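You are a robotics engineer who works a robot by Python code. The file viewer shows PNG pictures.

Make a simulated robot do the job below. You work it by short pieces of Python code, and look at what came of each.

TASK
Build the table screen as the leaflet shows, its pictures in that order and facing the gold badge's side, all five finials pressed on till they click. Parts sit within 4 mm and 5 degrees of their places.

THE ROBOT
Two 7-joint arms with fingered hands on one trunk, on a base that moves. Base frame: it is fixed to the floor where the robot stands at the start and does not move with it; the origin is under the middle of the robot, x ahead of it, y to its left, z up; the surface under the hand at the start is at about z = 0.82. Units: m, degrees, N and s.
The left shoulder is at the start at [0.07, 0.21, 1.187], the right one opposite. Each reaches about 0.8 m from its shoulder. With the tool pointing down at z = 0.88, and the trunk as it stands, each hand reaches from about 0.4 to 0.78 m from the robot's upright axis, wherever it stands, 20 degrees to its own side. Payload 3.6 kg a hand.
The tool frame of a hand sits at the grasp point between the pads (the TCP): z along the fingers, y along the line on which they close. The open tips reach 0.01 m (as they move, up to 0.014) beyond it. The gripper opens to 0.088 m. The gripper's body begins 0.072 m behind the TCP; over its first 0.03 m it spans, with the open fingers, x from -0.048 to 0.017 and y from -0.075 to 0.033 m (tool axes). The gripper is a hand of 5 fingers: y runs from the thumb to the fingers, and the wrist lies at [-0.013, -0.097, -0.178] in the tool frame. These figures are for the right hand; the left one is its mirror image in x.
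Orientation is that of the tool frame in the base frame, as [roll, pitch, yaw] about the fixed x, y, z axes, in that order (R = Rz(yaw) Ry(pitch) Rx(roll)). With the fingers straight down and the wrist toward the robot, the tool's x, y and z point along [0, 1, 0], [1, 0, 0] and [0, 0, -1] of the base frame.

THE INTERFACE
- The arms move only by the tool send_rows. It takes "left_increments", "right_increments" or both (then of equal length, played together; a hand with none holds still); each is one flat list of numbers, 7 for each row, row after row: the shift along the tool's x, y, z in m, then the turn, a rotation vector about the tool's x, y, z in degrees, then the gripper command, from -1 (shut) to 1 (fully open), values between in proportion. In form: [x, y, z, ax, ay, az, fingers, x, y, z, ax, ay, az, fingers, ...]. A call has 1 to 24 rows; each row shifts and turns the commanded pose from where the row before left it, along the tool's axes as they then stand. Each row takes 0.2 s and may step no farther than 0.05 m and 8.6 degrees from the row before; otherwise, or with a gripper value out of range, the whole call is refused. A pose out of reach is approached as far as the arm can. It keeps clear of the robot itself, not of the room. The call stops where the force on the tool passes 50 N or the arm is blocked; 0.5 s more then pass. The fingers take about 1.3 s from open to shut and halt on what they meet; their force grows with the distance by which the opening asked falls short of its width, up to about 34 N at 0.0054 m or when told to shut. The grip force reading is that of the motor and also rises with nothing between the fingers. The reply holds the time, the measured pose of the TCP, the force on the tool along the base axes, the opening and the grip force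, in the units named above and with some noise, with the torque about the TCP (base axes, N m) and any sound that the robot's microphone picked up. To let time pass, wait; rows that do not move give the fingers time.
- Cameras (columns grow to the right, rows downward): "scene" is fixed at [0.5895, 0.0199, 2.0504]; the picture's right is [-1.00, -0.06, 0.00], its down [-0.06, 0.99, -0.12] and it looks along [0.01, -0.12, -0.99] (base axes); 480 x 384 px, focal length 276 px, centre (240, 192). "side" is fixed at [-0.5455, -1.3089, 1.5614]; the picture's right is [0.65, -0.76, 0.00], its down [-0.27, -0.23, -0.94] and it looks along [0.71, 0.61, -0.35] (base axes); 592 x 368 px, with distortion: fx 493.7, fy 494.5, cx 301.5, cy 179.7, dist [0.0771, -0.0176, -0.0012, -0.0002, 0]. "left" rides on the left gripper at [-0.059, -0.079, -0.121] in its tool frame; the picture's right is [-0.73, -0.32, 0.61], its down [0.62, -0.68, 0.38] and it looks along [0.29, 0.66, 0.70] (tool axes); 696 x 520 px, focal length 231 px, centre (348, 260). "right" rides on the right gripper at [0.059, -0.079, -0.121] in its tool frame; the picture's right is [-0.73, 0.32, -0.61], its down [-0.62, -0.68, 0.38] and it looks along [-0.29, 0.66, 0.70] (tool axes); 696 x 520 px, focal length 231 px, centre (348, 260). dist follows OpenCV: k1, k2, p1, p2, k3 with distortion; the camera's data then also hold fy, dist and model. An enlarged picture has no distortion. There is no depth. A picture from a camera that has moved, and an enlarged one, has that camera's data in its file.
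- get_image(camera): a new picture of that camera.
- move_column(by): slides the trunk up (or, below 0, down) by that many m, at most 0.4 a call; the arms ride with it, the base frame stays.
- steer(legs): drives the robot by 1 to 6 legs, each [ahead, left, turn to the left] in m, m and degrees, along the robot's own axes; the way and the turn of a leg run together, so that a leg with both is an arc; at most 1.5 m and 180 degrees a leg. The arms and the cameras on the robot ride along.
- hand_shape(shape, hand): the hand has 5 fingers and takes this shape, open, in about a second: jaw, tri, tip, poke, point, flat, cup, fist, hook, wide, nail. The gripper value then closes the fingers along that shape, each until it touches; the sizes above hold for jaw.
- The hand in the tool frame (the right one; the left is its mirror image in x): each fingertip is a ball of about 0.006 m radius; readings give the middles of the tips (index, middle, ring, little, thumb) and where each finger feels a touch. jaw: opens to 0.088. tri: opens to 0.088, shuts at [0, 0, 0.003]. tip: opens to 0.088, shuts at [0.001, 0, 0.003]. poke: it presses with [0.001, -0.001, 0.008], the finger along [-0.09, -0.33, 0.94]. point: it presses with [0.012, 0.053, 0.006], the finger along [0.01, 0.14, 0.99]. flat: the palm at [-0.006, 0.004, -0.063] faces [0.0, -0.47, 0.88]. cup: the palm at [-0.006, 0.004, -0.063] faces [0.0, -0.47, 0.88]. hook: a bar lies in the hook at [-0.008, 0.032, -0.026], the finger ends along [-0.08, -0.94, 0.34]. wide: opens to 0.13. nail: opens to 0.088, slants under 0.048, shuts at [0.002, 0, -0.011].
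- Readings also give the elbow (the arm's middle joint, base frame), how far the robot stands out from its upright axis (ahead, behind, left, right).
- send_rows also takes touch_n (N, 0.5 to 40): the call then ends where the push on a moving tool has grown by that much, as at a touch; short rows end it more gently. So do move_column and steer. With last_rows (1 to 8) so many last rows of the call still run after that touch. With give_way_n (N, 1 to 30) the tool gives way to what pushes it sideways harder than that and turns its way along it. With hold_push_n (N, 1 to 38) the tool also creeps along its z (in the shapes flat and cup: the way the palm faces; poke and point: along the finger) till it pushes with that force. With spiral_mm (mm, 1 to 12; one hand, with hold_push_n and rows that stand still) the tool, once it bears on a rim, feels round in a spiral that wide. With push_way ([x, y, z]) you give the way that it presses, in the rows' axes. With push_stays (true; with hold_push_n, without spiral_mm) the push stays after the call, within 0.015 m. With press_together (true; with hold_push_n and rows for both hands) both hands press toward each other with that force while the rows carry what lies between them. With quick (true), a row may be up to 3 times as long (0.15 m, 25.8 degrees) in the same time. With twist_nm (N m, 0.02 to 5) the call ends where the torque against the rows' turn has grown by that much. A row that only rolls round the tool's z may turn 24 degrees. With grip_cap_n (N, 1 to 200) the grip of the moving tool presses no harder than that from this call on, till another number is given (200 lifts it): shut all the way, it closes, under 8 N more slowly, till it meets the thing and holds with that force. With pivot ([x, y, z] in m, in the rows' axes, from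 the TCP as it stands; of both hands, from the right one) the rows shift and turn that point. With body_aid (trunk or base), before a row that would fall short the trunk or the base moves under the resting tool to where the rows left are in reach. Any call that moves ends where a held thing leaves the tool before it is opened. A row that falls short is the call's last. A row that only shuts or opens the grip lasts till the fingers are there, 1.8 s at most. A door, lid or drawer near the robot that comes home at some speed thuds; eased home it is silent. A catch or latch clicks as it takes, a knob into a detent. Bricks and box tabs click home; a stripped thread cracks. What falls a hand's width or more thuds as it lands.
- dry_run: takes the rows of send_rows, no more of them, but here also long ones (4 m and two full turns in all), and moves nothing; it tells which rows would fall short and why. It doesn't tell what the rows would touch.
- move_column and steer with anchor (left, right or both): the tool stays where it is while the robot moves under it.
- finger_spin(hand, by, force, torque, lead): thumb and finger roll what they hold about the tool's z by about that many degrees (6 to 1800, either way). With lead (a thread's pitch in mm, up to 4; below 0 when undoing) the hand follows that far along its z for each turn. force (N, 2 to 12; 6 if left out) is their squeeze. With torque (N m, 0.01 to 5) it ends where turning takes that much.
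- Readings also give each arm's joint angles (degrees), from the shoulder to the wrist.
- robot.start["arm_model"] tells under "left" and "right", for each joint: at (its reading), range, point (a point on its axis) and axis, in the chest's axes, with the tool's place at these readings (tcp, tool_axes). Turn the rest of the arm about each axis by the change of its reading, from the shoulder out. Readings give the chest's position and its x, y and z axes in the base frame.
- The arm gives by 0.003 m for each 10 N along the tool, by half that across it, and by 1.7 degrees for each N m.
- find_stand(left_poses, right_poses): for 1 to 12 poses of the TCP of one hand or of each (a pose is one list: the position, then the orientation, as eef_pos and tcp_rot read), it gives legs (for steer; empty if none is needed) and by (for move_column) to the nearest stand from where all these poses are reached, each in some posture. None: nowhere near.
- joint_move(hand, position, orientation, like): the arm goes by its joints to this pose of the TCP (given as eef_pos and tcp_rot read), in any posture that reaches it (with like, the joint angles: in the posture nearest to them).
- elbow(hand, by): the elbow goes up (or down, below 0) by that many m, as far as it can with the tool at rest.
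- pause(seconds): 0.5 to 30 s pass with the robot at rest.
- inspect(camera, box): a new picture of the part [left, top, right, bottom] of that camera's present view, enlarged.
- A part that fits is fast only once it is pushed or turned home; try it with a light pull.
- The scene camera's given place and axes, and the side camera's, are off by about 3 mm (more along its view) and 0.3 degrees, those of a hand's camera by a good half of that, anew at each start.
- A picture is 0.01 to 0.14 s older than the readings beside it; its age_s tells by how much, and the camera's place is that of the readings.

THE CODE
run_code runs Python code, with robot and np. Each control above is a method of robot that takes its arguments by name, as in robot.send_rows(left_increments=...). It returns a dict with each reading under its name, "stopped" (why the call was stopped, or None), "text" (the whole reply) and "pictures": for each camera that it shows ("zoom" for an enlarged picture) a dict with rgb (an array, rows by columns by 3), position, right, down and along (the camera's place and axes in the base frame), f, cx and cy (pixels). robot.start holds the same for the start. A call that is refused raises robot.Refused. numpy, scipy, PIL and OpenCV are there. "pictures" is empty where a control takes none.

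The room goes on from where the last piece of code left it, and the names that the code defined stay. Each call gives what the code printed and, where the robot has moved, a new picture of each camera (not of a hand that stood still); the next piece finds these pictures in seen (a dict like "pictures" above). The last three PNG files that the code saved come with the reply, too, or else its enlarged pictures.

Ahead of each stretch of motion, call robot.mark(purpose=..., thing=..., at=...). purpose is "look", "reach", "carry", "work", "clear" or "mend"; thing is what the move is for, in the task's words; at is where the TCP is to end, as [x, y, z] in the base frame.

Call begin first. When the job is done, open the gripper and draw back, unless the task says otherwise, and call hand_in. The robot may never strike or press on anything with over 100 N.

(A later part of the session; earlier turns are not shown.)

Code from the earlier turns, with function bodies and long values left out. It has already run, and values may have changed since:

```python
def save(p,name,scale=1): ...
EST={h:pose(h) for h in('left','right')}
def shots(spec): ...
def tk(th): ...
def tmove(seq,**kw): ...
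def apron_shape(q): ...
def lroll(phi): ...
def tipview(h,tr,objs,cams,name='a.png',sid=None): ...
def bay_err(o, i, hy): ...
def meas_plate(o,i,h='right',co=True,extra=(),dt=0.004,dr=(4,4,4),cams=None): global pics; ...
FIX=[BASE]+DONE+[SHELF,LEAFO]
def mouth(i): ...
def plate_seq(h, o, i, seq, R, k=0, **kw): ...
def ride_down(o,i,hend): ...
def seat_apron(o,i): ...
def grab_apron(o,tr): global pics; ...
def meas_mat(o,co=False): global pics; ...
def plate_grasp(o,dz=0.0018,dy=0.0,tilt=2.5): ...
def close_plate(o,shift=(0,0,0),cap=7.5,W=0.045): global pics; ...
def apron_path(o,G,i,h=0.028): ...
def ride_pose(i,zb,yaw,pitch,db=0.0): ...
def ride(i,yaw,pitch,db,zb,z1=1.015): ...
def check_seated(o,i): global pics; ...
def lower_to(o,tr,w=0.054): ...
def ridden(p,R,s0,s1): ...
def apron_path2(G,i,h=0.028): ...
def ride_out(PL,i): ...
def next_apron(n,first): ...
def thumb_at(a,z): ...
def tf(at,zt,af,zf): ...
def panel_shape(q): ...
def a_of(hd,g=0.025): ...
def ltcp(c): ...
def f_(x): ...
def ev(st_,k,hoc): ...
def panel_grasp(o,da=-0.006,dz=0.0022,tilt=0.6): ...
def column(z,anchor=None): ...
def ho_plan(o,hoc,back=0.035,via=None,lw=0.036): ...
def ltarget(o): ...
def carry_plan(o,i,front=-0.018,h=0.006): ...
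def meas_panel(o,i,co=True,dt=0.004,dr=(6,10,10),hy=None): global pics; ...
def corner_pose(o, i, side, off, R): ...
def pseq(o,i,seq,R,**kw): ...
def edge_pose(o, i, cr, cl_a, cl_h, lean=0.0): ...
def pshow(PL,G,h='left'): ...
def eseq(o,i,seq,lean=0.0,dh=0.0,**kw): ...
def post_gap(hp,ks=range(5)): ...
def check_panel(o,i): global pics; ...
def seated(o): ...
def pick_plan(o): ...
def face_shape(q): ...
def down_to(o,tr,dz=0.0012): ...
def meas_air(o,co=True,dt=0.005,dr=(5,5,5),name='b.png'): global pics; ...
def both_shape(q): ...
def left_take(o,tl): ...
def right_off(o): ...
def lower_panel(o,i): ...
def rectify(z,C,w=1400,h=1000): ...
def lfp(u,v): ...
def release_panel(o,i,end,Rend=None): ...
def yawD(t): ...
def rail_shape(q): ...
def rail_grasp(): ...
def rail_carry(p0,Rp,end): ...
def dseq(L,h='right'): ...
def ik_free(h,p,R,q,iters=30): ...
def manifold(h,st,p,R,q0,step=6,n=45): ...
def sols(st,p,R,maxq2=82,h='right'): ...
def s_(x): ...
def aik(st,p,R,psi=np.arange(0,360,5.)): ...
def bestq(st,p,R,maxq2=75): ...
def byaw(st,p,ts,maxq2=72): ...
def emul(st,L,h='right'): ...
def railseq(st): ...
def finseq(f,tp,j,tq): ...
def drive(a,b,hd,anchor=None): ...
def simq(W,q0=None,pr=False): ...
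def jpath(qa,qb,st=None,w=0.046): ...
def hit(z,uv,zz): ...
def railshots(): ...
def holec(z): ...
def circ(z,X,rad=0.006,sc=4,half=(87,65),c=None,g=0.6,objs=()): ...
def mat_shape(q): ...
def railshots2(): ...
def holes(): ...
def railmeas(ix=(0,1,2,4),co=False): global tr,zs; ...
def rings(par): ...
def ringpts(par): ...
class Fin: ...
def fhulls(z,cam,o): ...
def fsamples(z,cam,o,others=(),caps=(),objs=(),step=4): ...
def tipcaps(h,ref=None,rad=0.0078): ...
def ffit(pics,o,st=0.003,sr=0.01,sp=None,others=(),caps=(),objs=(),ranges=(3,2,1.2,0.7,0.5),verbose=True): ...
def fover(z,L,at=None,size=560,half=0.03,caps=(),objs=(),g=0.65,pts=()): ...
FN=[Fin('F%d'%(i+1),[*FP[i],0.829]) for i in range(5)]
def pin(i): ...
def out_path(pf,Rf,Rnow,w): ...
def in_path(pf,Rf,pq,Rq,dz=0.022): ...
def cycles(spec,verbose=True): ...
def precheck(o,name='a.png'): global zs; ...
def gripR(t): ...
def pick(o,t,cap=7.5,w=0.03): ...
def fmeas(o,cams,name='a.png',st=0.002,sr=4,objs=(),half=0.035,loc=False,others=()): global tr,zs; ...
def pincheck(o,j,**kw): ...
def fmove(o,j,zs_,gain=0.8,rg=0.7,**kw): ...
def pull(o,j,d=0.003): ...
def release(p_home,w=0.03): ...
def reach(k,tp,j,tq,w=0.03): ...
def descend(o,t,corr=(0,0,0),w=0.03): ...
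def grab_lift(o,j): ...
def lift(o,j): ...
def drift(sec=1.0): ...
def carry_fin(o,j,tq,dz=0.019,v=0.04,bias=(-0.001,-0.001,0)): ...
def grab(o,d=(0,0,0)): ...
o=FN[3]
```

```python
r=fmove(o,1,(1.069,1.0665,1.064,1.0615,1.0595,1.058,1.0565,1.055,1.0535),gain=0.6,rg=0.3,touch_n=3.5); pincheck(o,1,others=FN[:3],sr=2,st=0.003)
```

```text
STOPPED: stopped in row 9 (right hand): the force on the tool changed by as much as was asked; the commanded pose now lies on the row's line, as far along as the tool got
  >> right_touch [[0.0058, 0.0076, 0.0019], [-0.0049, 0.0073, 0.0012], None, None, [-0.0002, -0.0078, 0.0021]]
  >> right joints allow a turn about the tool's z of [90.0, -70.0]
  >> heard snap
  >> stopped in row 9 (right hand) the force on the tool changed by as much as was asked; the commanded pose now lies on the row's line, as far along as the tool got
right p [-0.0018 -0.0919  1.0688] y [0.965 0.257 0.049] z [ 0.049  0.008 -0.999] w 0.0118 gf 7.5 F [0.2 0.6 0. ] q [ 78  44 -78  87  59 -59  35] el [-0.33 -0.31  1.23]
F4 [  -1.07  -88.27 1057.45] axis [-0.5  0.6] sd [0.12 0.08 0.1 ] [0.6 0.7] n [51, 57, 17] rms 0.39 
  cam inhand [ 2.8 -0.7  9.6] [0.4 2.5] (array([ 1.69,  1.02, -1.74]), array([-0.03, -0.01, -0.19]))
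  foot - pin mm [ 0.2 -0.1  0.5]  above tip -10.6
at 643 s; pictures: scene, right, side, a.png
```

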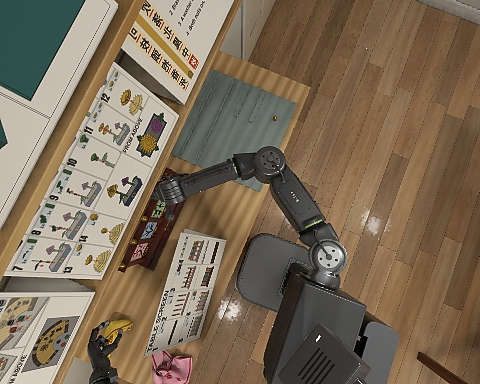

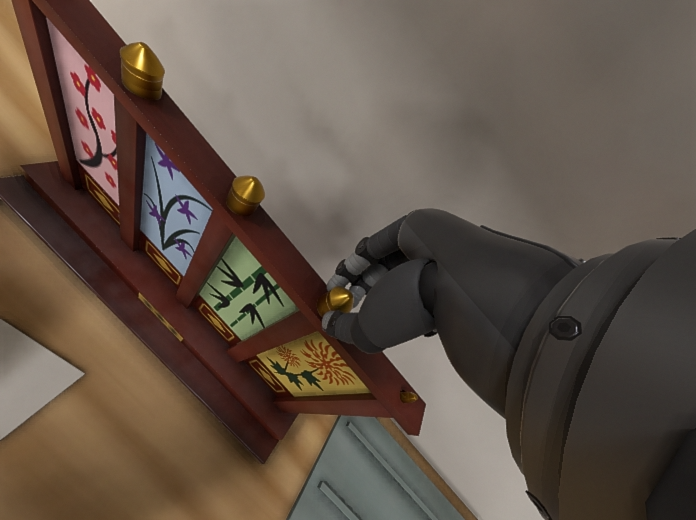

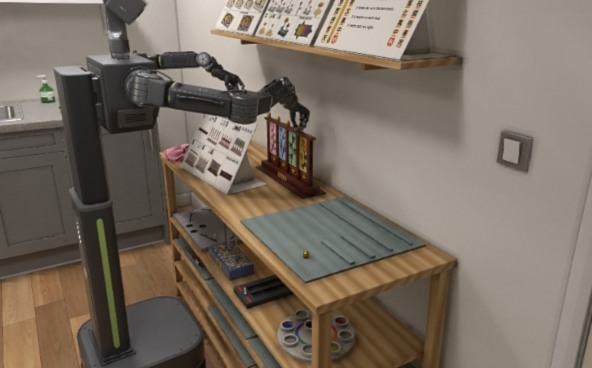

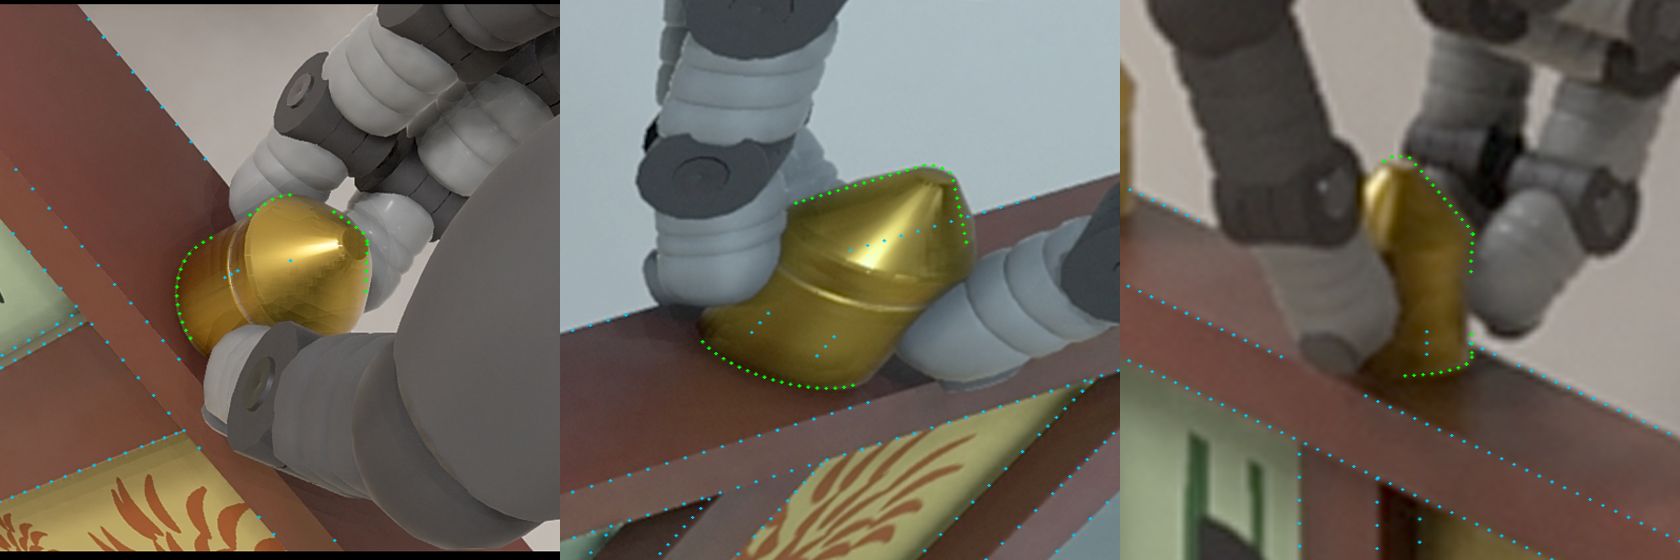

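```python
p_home=pull(o,1)
```

```text
>> left_mean force [0.04, 0.01, 0.2]
  >> right_mean force [-0.07, 0.26, -3.36]
  >> right_touch [[0.0062, 0.0093, 0.0018], [-0.0047, 0.0067, 0.0016], None, None, [-0.0001, -0.0079, 0.001]]
  >> right joints allow a turn about the tool's z of [100.0, -70.0]
right p [-0.0011 -0.0916  1.0712] y [0.965 0.257 0.049] z [ 0.049  0.008 -0.999] w 0.0117 gf 7.1 F [-0.3  0.9 -3.4] q [ 78  44 -78  87  60 -60  35] el [-0.33 -0.32  1.23]
at 644 s; pictures: scene, side, a.png
```

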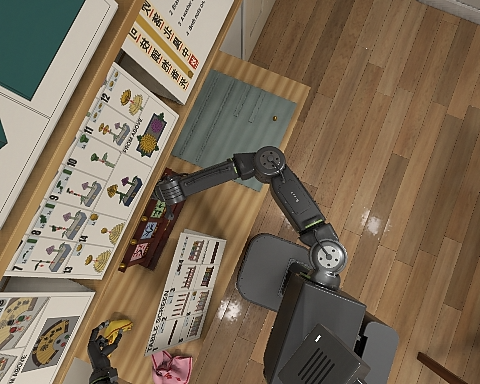

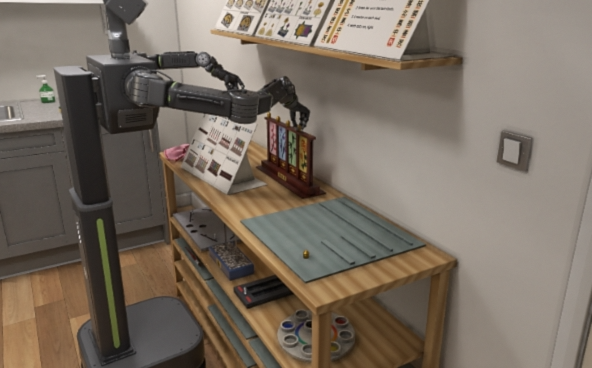

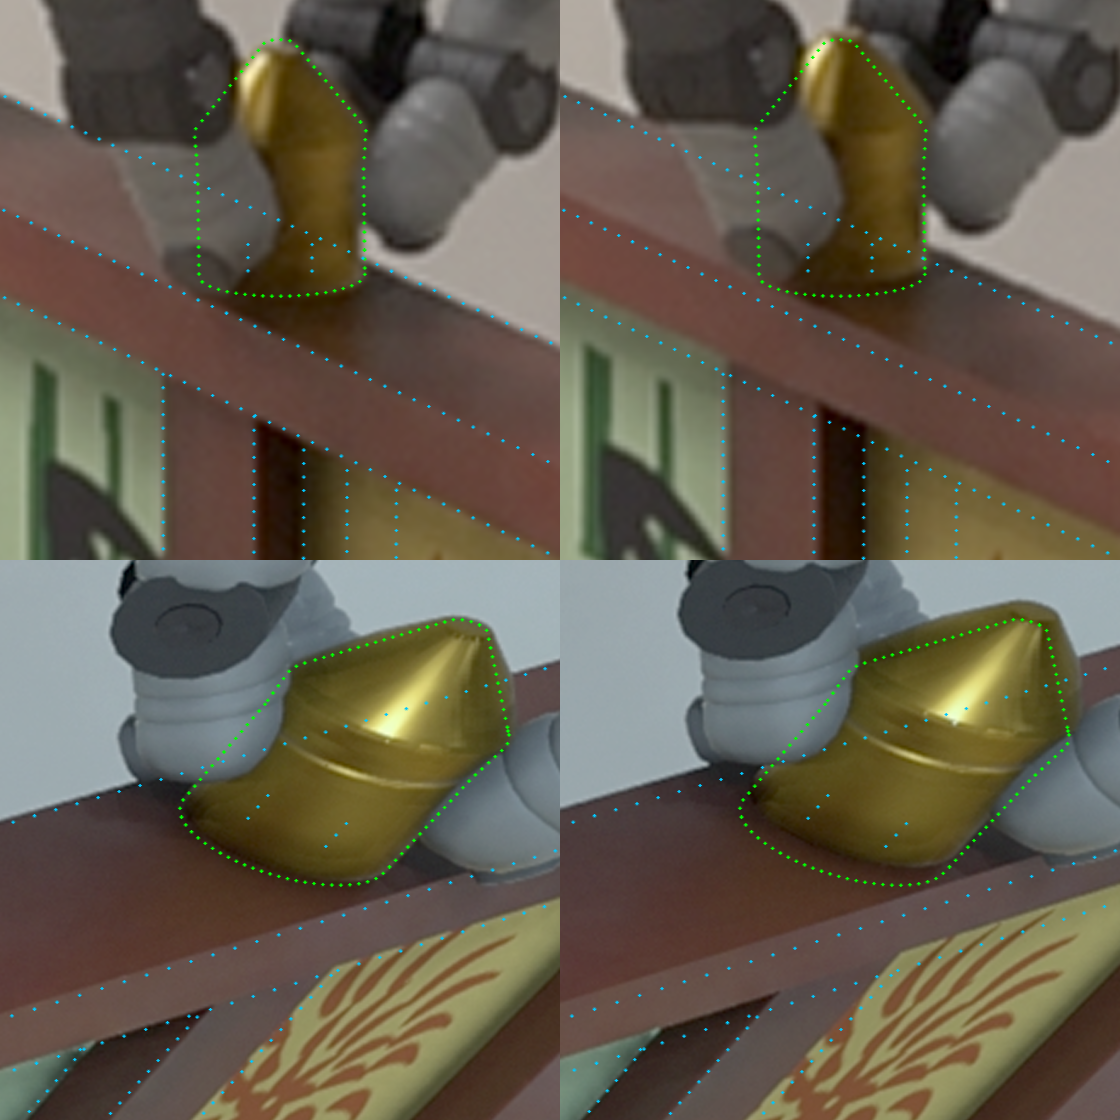

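```python
release(p_home-[0,0,0.0008]); o.p=pin(1); o.R=np.eye(3)
reach(4,-40,0,15); precheck(FN[4])
zz=shots([('side',pin(2)-[0,0,0.07],5)]); save(fover(zz[0],FN[:4],half=0.17,size=1300,objs=FIX,at=pin(2)-[0,0,0.07]),'b.png')
```

```text
>> right_touch [[0.0061, 0.0071, 0.0015], [-0.0056, 0.007, 0.0015], None, None, [0.0007, -0.0077, 0.002]]
  >> right joints allow a turn about the tool's z of [90.0, -70.0]
  >> left_mean force [0.13, 0.05, 0.12]
  >> right_mean force [-0.12, -0.12, 0.94]
  >> right joints allow a turn about the tool's z of [90.0, -70.0]
every row is in reach
n 18 {'Ljm': (30, 17), 'Rjm': (17, 4), 'Rpost': (16, 0), 'Rtable': (39, 17), 'Rshelf': (47, 1)} {'right': [25, 88, -73, 65, 76, -11, 45]}
  >> right joints allow a turn about the tool's z of [0.0, 0.0]
right p [-0.2757 -0.6217  0.8819] y [ 0.765 -0.644  0.031] z [ 0.023 -0.022 -1.   ] w 0.031 gf 0.1 F [ 0.3 -0.2 -0.1] q [ 42  90 -90  68  69 -11  53] el [-0.54 -0.44  1.25]
n 18 err 0.0 minmargin 15 J 6 maxq2 94 maxstep 16 [ 79  52 -78  81  70 -55  20] [-0.36 -0.34  1.24]
every row is in reach
cam [-273.8  -620.78  828.99] axis [ 0. -0.] sd [0.08 0.09 0.05] [0. 0.] n [82] rms 0.4 
F5 [-275.81 -621.47  828.98] axis [-0. -0.] sd [0.17 0.24 0.05] [0. 0.] n [52] rms 0.34 
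axis in hand (EST) [-0.1 -1.8 51.9] (array([ 0.01, -0.31,  0.99]), array([ 0.04,  0.15, -0.07])) cam [ 0.7 -1.7 51.4]
at 651 s; pictures: scene, right, side, a.png, b.png
```

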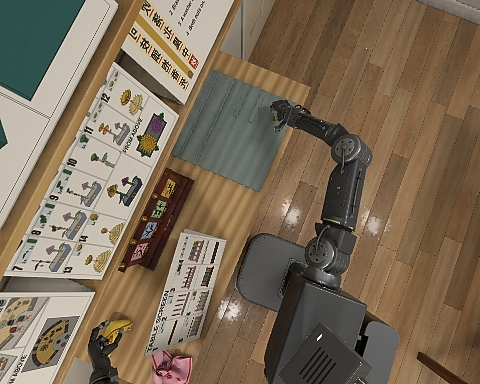

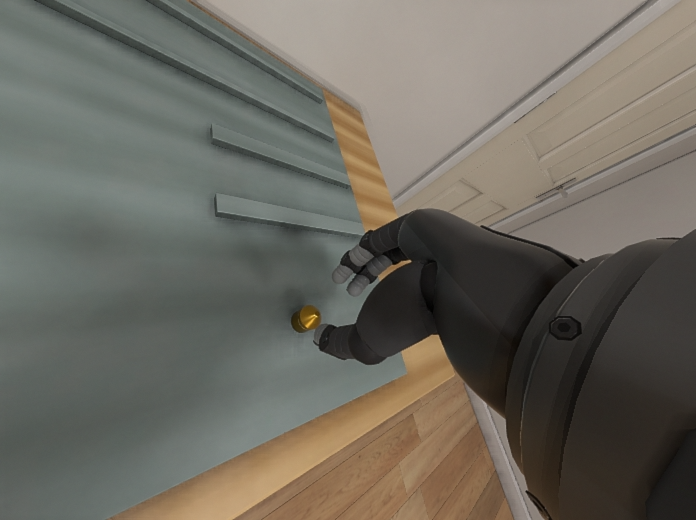

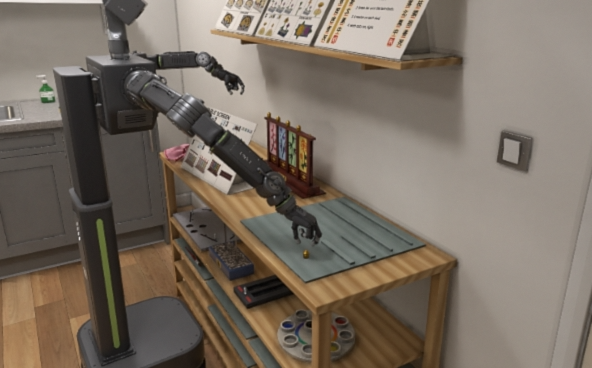

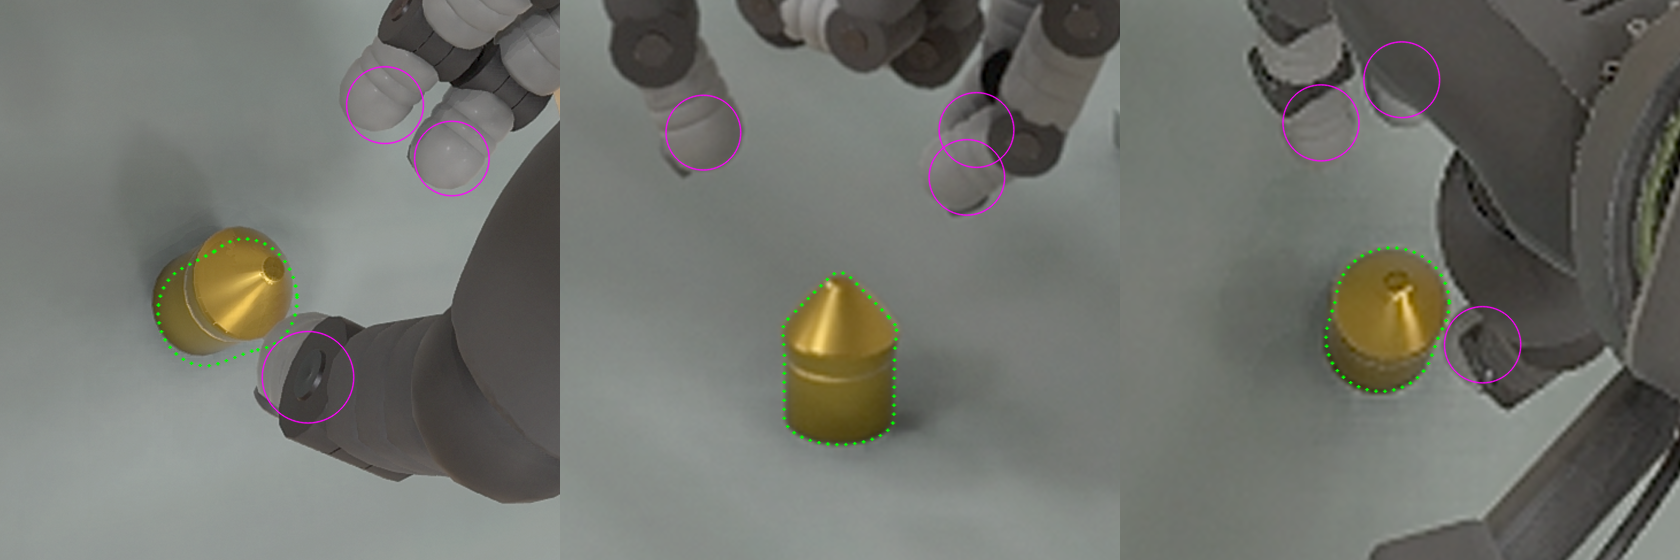

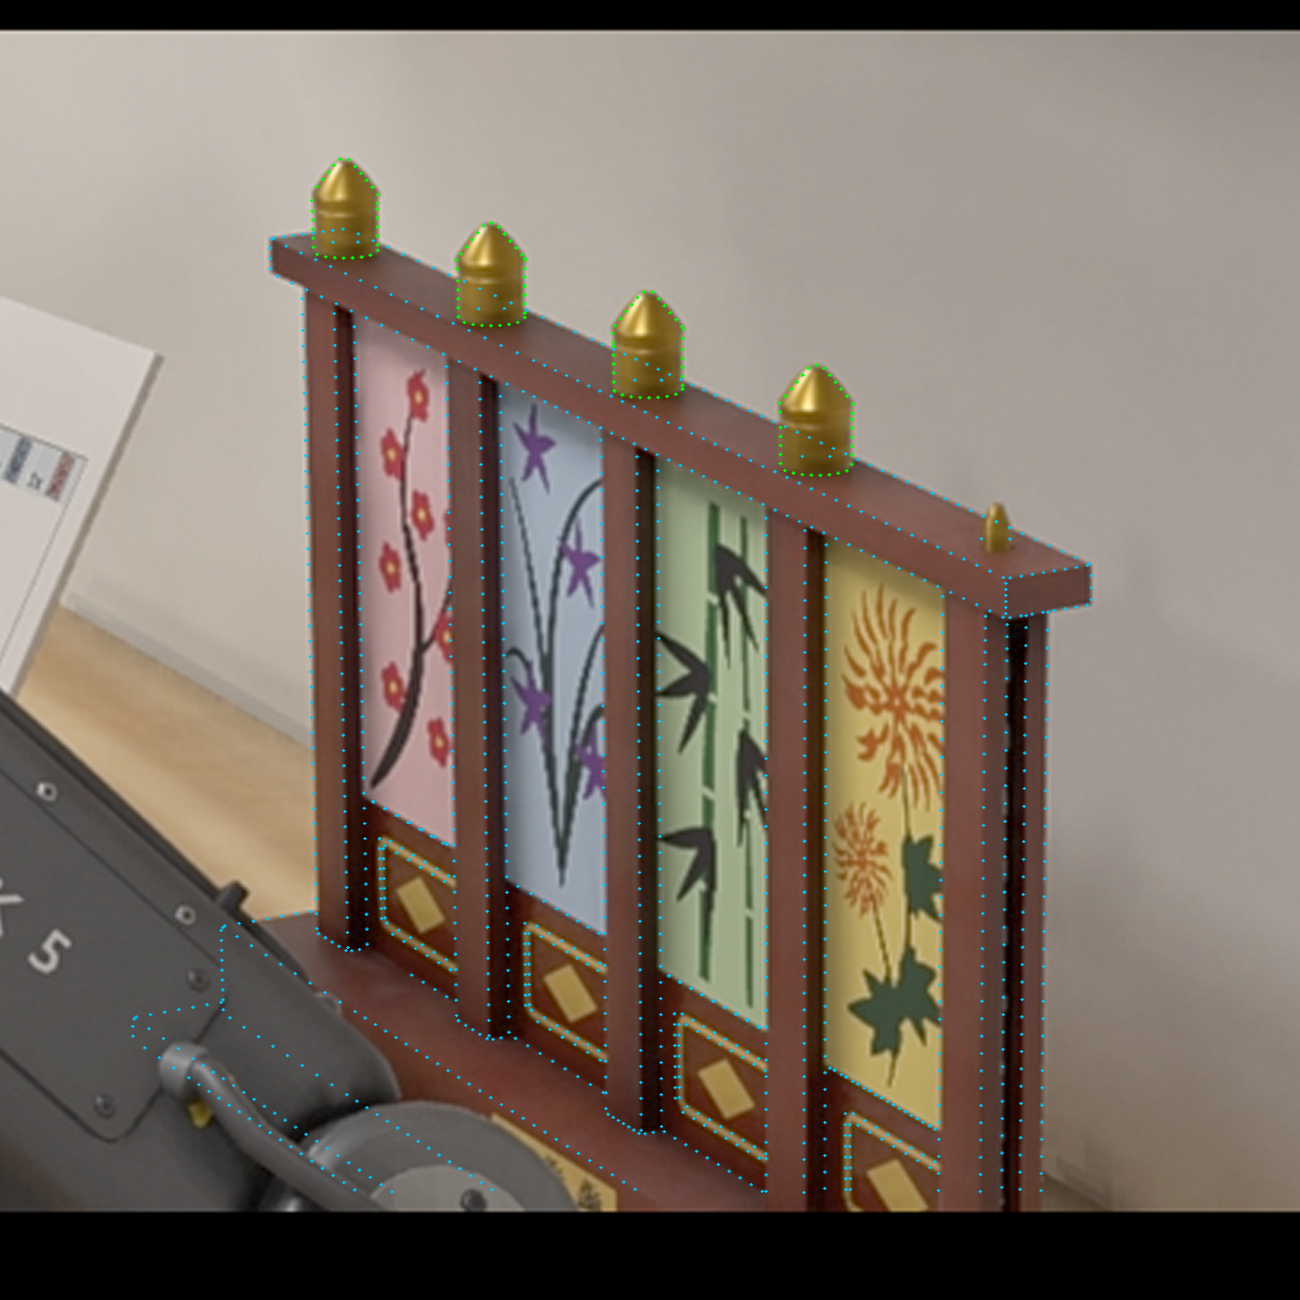

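```python
o=FN[4]; descend(o,-40,(0,0,0.0))
```

```text
>> right joints allow a turn about the tool's z of [90.0, 0.0]
right p [-0.2764 -0.6203  0.8409] y [ 0.766 -0.643  0.03 ] z [ 0.023 -0.019 -1.   ] w 0.031 gf 0.0 F [ 1.  -0.1 -0.2] q [ 38  84 -92  61  66  -6  58] el [-0.52 -0.43  1.22]
measured - wanted [-0.5  1.1  0.4] cam [-0.2 -0.4 -0.3]
at 653 s; pictures: scene, right, side, a.png
```

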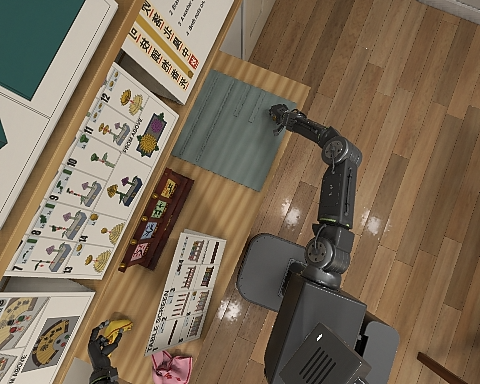

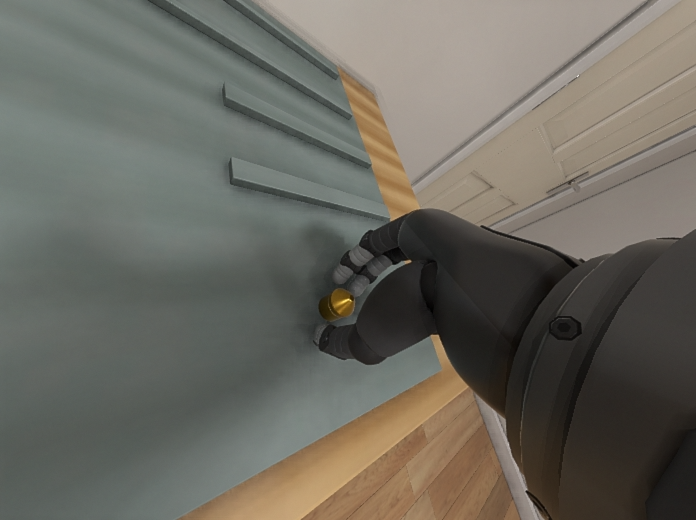

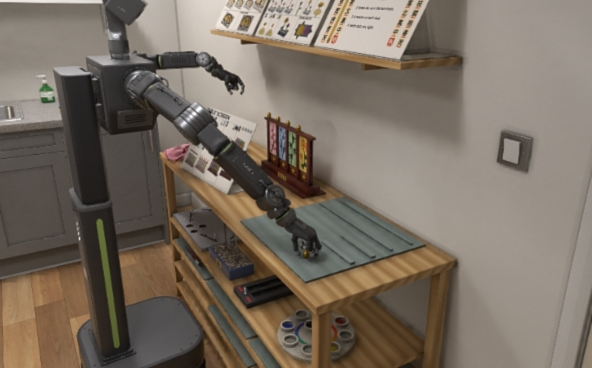

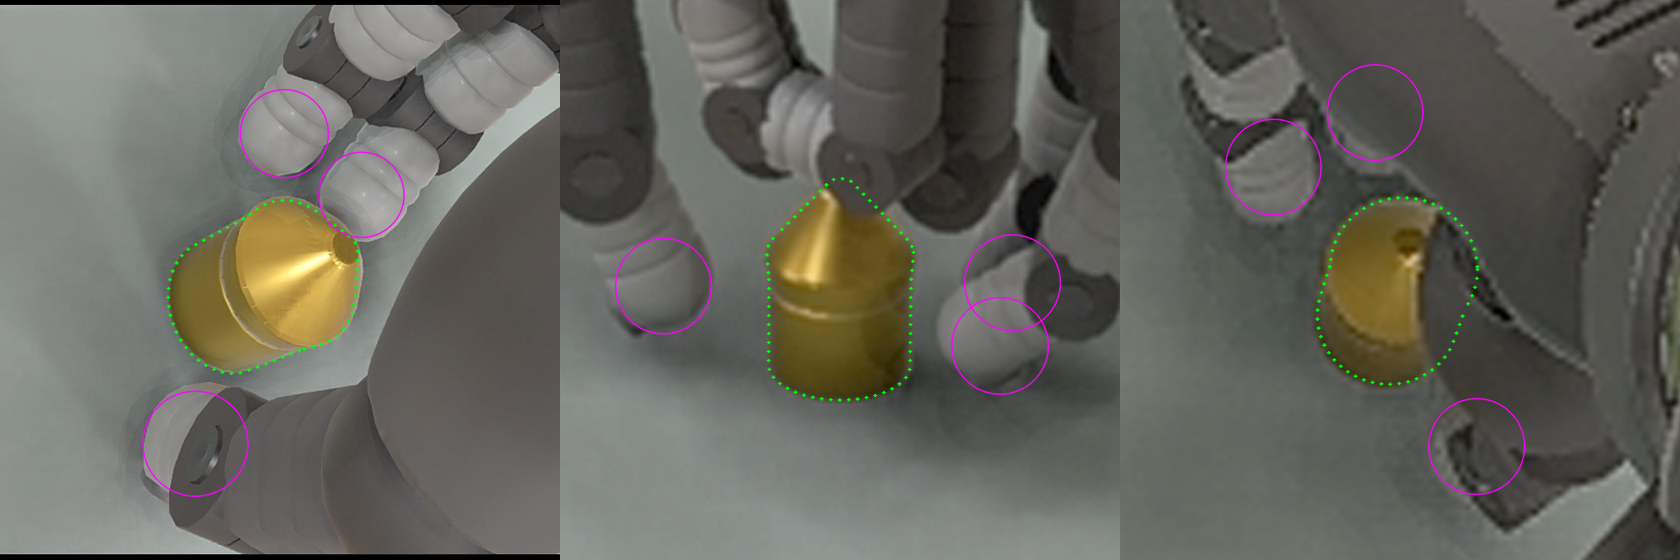

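```python
if grab(o,(-0.0003,0.0003,0.0)): lift(o,0)
else: fmeas(o,[('right',5),('side',6)],others=FN)
```

```text
>> left_mean force [-0.05, -0.02, 0.14]
  >> right_mean force [0.03, 0.42, 0.17]
  >> right_touch [[0.0042, 0.0071, 0.0018], [-0.0034, 0.0079, 0.0019], None, None, [0.0004, -0.0077, 0.0015]]
  >> right joints allow a turn about the tool's z of [0.0, 0.0]
right p [-0.2767 -0.621   0.8408] y [ 0.765 -0.644  0.031] z [ 0.023 -0.022 -1.   ] w 0.0131 gf 5.9 F [-0.4  0.1  0.1] q [ 38  84 -92  61  66  -6  58] el [-0.52 -0.43  1.22]
[[0.0072, 0.0102, 0.0026], [-0.0063, 0.0111, 0.0022], [-0.0207, -0.0061, -0.0515], [-0.0301, -0.0066, -0.0563], [-0.0004, -0.013, 0.0018]]
  >> right_touch [[0.0054, 0.0072, 0.0025], [-0.0037, 0.008, 0.0013], None, None, [0.0006, -0.0075, 0.001]]
  >> right joints allow a turn about the tool's z of [0.0, 0.0]
right p [-0.273  -0.6201  0.8813] y [ 0.765 -0.644  0.031] z [ 0.022 -0.023 -1.   ] w 0.0132 gf 5.2 F [ 0.2  0.5 -0.2] q [ 41  90 -89  68  68 -11  54] el [-0.54 -0.44  1.25]
[[0.0072, 0.0102, 0.0026], [-0.0063, 0.0111, 0.0022], [-0.021, -0.0053, -0.0554], [-0.0309, -0.0055, -0.0587], [-0.0004, -0.013, 0.0018]]
F5 [-271.68 -618.72  869.11] axis [ 4.1 -2.1] sd [0.13 0.19 0.22] [1.  0.8] n [45, 18] rms 0.43 
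  cam inhand [ 0.4 -1.1 10.6] [0.9 6.3] (array([ 0.85, -0.26, -0.95]), array([ 0.02,  0.14, -0.16]))
at 656 s; pictures: scene, right, side, a.png
```

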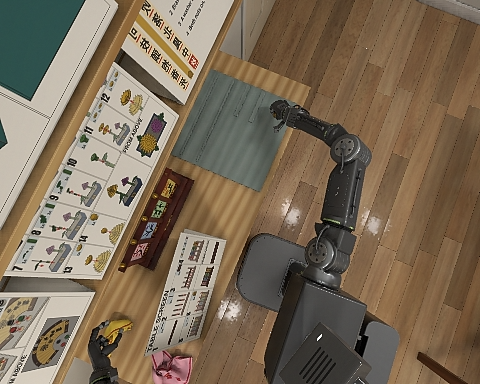

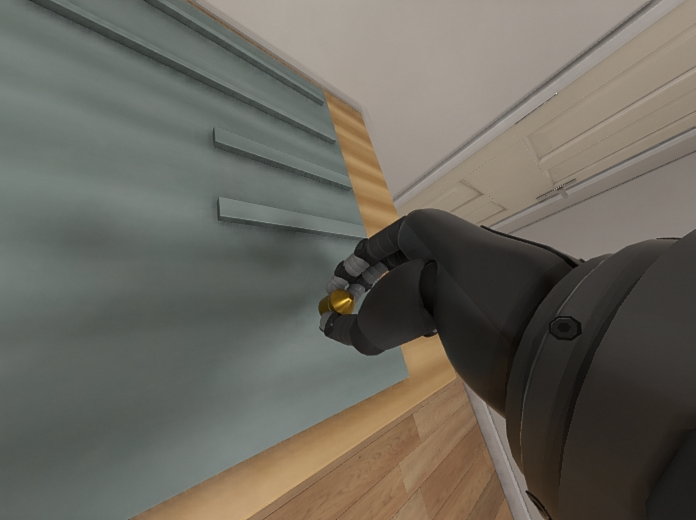

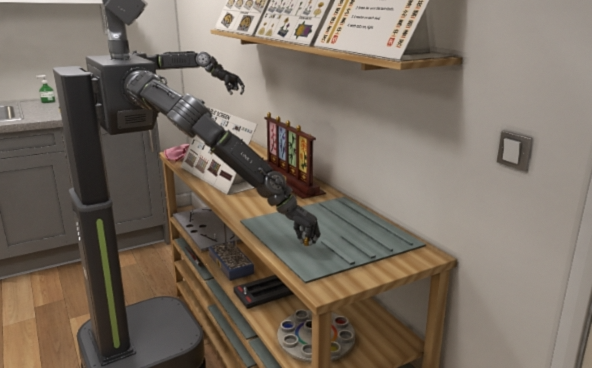

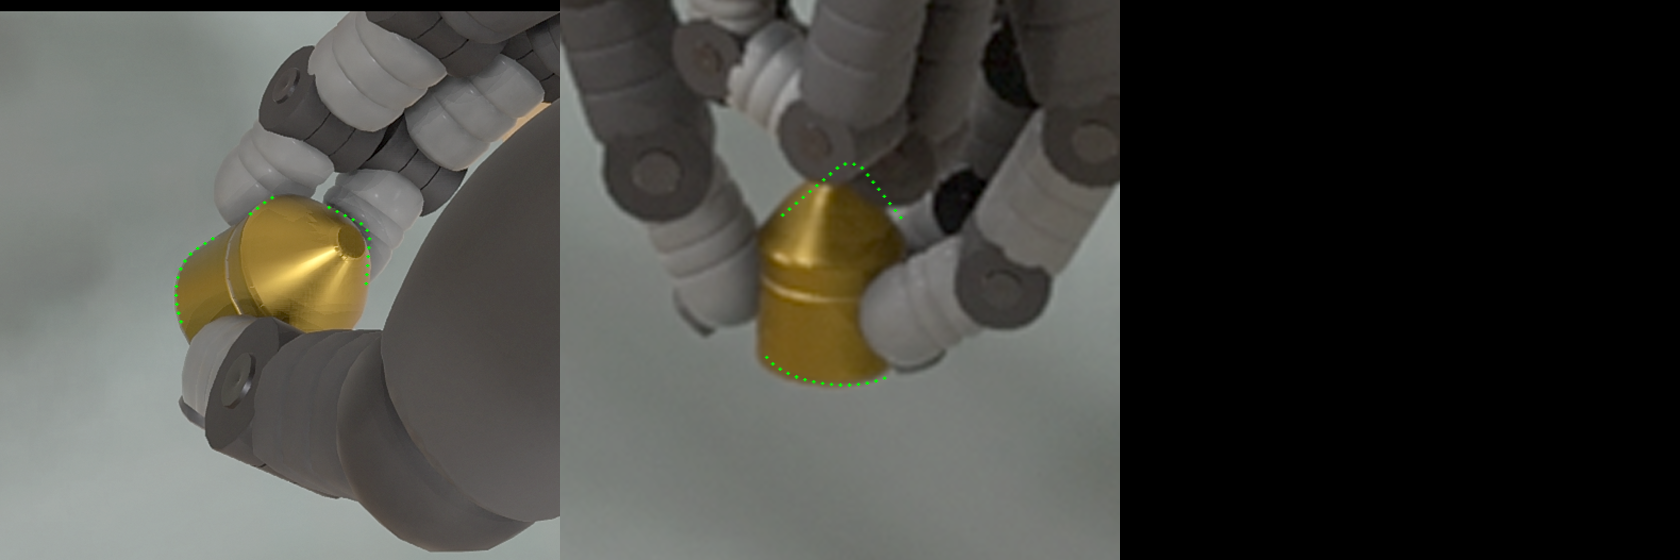

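```python
o.R=np.eye(3); o.p=EST['right'][0]+EST['right'][1]@[0.0008,-0.0005,0.0117]
carry_fin(o,0,15,bias=(0,-0.0008,0)); pincheck(o,0,others=FN[:4],sr=2,st=0.003)
```

```text
every row is in reach
n 17 {'Ljm': (30, 16), 'Rjm': (16, 10), 'Rpost': (8, 16), 'Rtable': (45, 0)} {'right': [81, 53, -79, 82, 72, -56, 20]}
  >> right_touch [[0.0048, 0.0067, 0.0017], [-0.005, 0.0073, 0.0021], None, None, [0.0, -0.0081, 0.0007]]
  >> right joints allow a turn about the tool's z of [100.0, -60.0]
right p [-0.0018 -0.1751  1.0873] y [0.966 0.257 0.035] z [ 0.034  0.007 -0.999] w 0.0116 gf 6.3 F [-0.4  1.  -0.3] q [ 78  53 -74  84  69 -59  21] el [-0.36 -0.35  1.24]
F5 [  -0.88 -174.51 1077.08] axis [-0.3  1. ] sd [0.14 0.09 0.09] [0.6 0.7] n [48, 61, 20] rms 0.41 
  cam inhand [ 0.6 -1.   9.5] [1.  2.1] (array([ 1.17,  2.01, -0.86]), array([ 0.07, -0.1 , -0.1 ]))
  foot - pin mm [ 0.4  1.6 20.2]  above tip 9.1
at 661 s; pictures: scene, right, side, a.png
```

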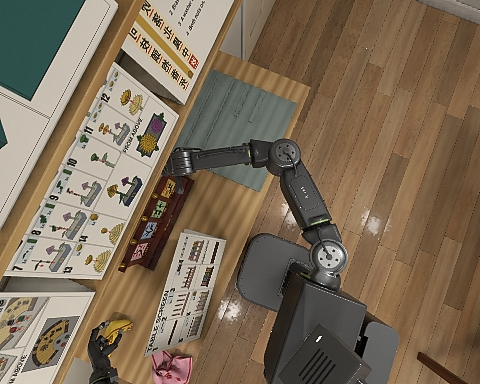

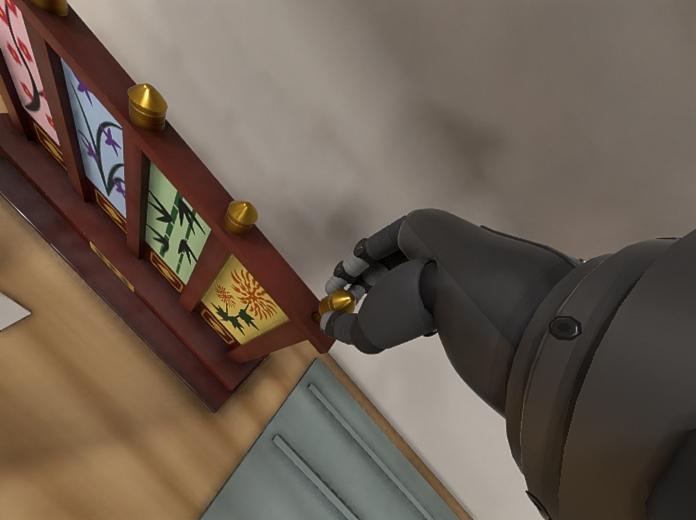

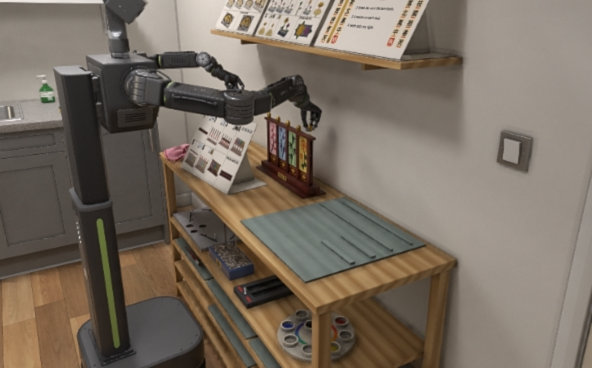

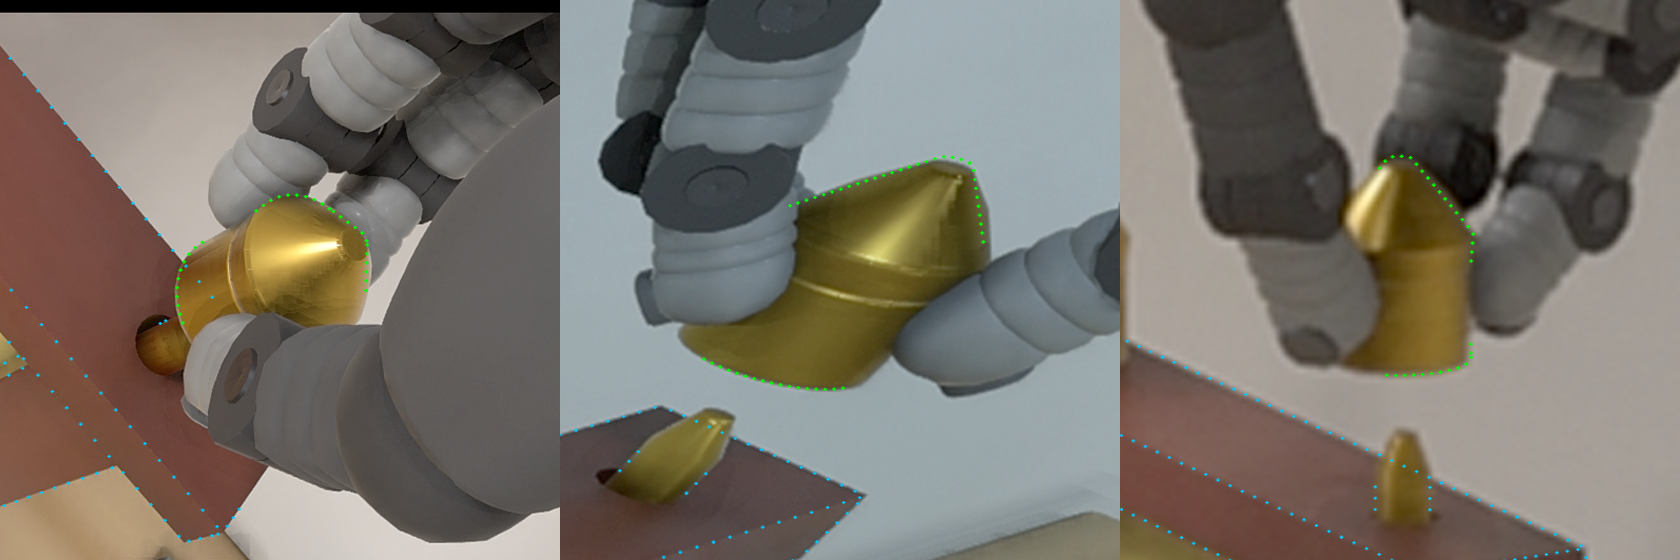

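```python
fmove(o,0,(1.074,1.0705),gain=np.array([0.6,0.4,0]),rg=0.0); pincheck(o,0,others=FN[:4],sr=2)
```

```text
>> right_touch [[0.0049, 0.007, 0.0019], [-0.0049, 0.0087, 0.0017], None, None, [-0.0005, -0.0081, 0.0014]]
  >> right joints allow a turn about the tool's z of [100.0, -60.0]
right p [-0.0025 -0.1769  1.0807] y [0.966 0.257 0.035] z [ 0.034  0.009 -0.999] w 0.0118 gf 7.7 F [-0.1  0.1 -1. ] q [ 77  53 -74  84  68 -58  21] el [-0.36 -0.35  1.24]
F5 [  -1.02 -175.96 1069.81] axis [-0.9  1.5] sd [0.12 0.09 0.09] [0.6 0.8] n [42, 61, 20] rms 0.42 
  cam inhand [ 0.2 -0.4  9.7] [1.6 1.5] (array([ 0.61,  1.47, -1.38]), array([ 0.02, -0.12, -0.13]))
  foot - pin mm [ 0.3  0.2 12.9]  above tip 1.8
at 662 s; pictures: scene, right, side, a.png
```

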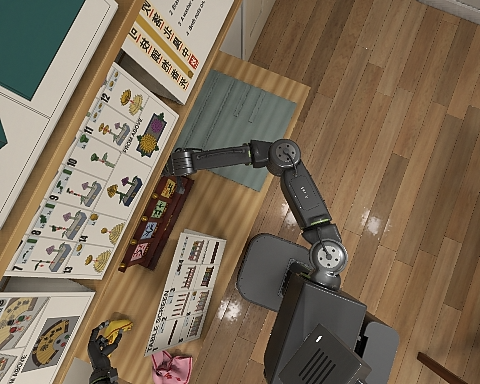

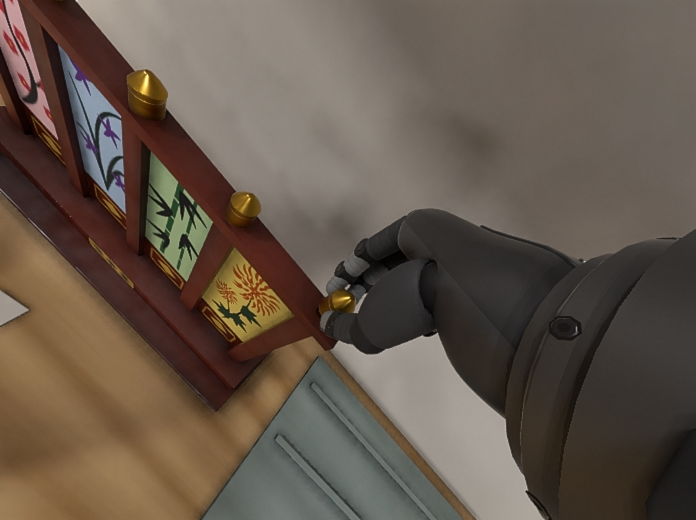

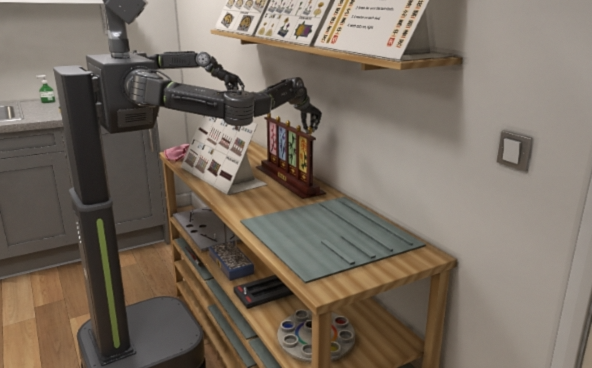

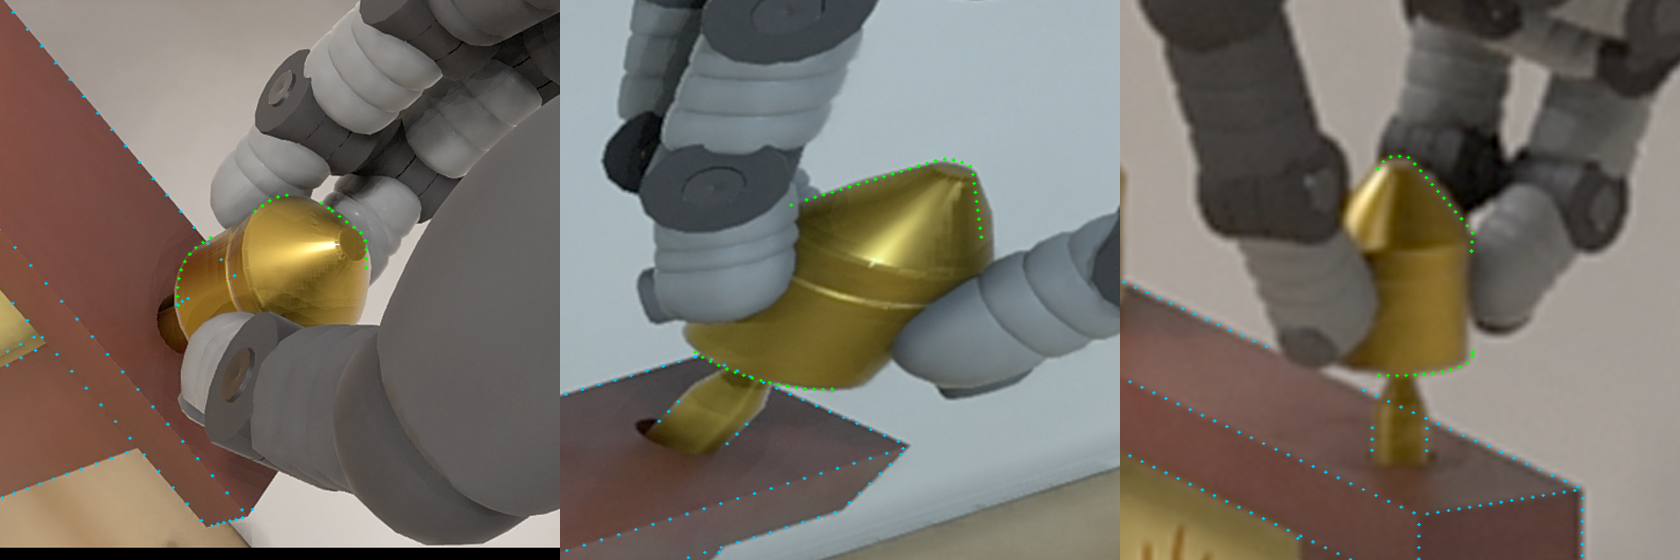

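```python
r=fmove(o,0,(1.0675,1.065,1.0625,1.060,1.058,1.0565,1.055,1.0535,1.052),gain=0.0,rg=0.0,touch_n=3.5); pincheck(o,0,others=FN[:4],sr=2,st=0.003)
```

```text
STOPPED: stopped in row 9 (right hand): the force on the tool changed by as much as was asked; the commanded pose now lies on the row's line, as far along as the tool got
  >> right_touch [[0.0051, 0.0078, 0.0017], [-0.0053, 0.0078, 0.0018], None, None, [-0.0006, -0.0081, 0.0008]]
  >> right joints allow a turn about the tool's z of [100.0, -60.0]
  >> heard snap
  >> stopped in row 9 (right hand) the force on the tool changed by as much as was asked; the commanded pose now lies on the row's line, as far along as the tool got
right p [-0.0021 -0.1774  1.069 ] y [0.966 0.257 0.035] z [ 0.034  0.009 -0.999] w 0.0117 gf 7.3 F [ 0.7  0.7 -1.3] q [ 78  53 -77  84  69 -56  22] el [-0.36 -0.35  1.23]
F5 [  -0.74 -176.26 1057.3 ] axis [-1.   0.6] sd [0.11 0.08 0.08] [0.6 0.7] n [42, 56, 20] rms 0.36 
  cam inhand [ 0.2 -0.4  9.8] [0.8 1.3] (array([ 1.5 ,  0.94, -1.84]), array([-0.  , -0.1 , -0.05]))
  foot - pin mm [ 0.6 -0.1  0.4]  above tip -10.7
at 664 s; pictures: scene, right, side, a.png
```

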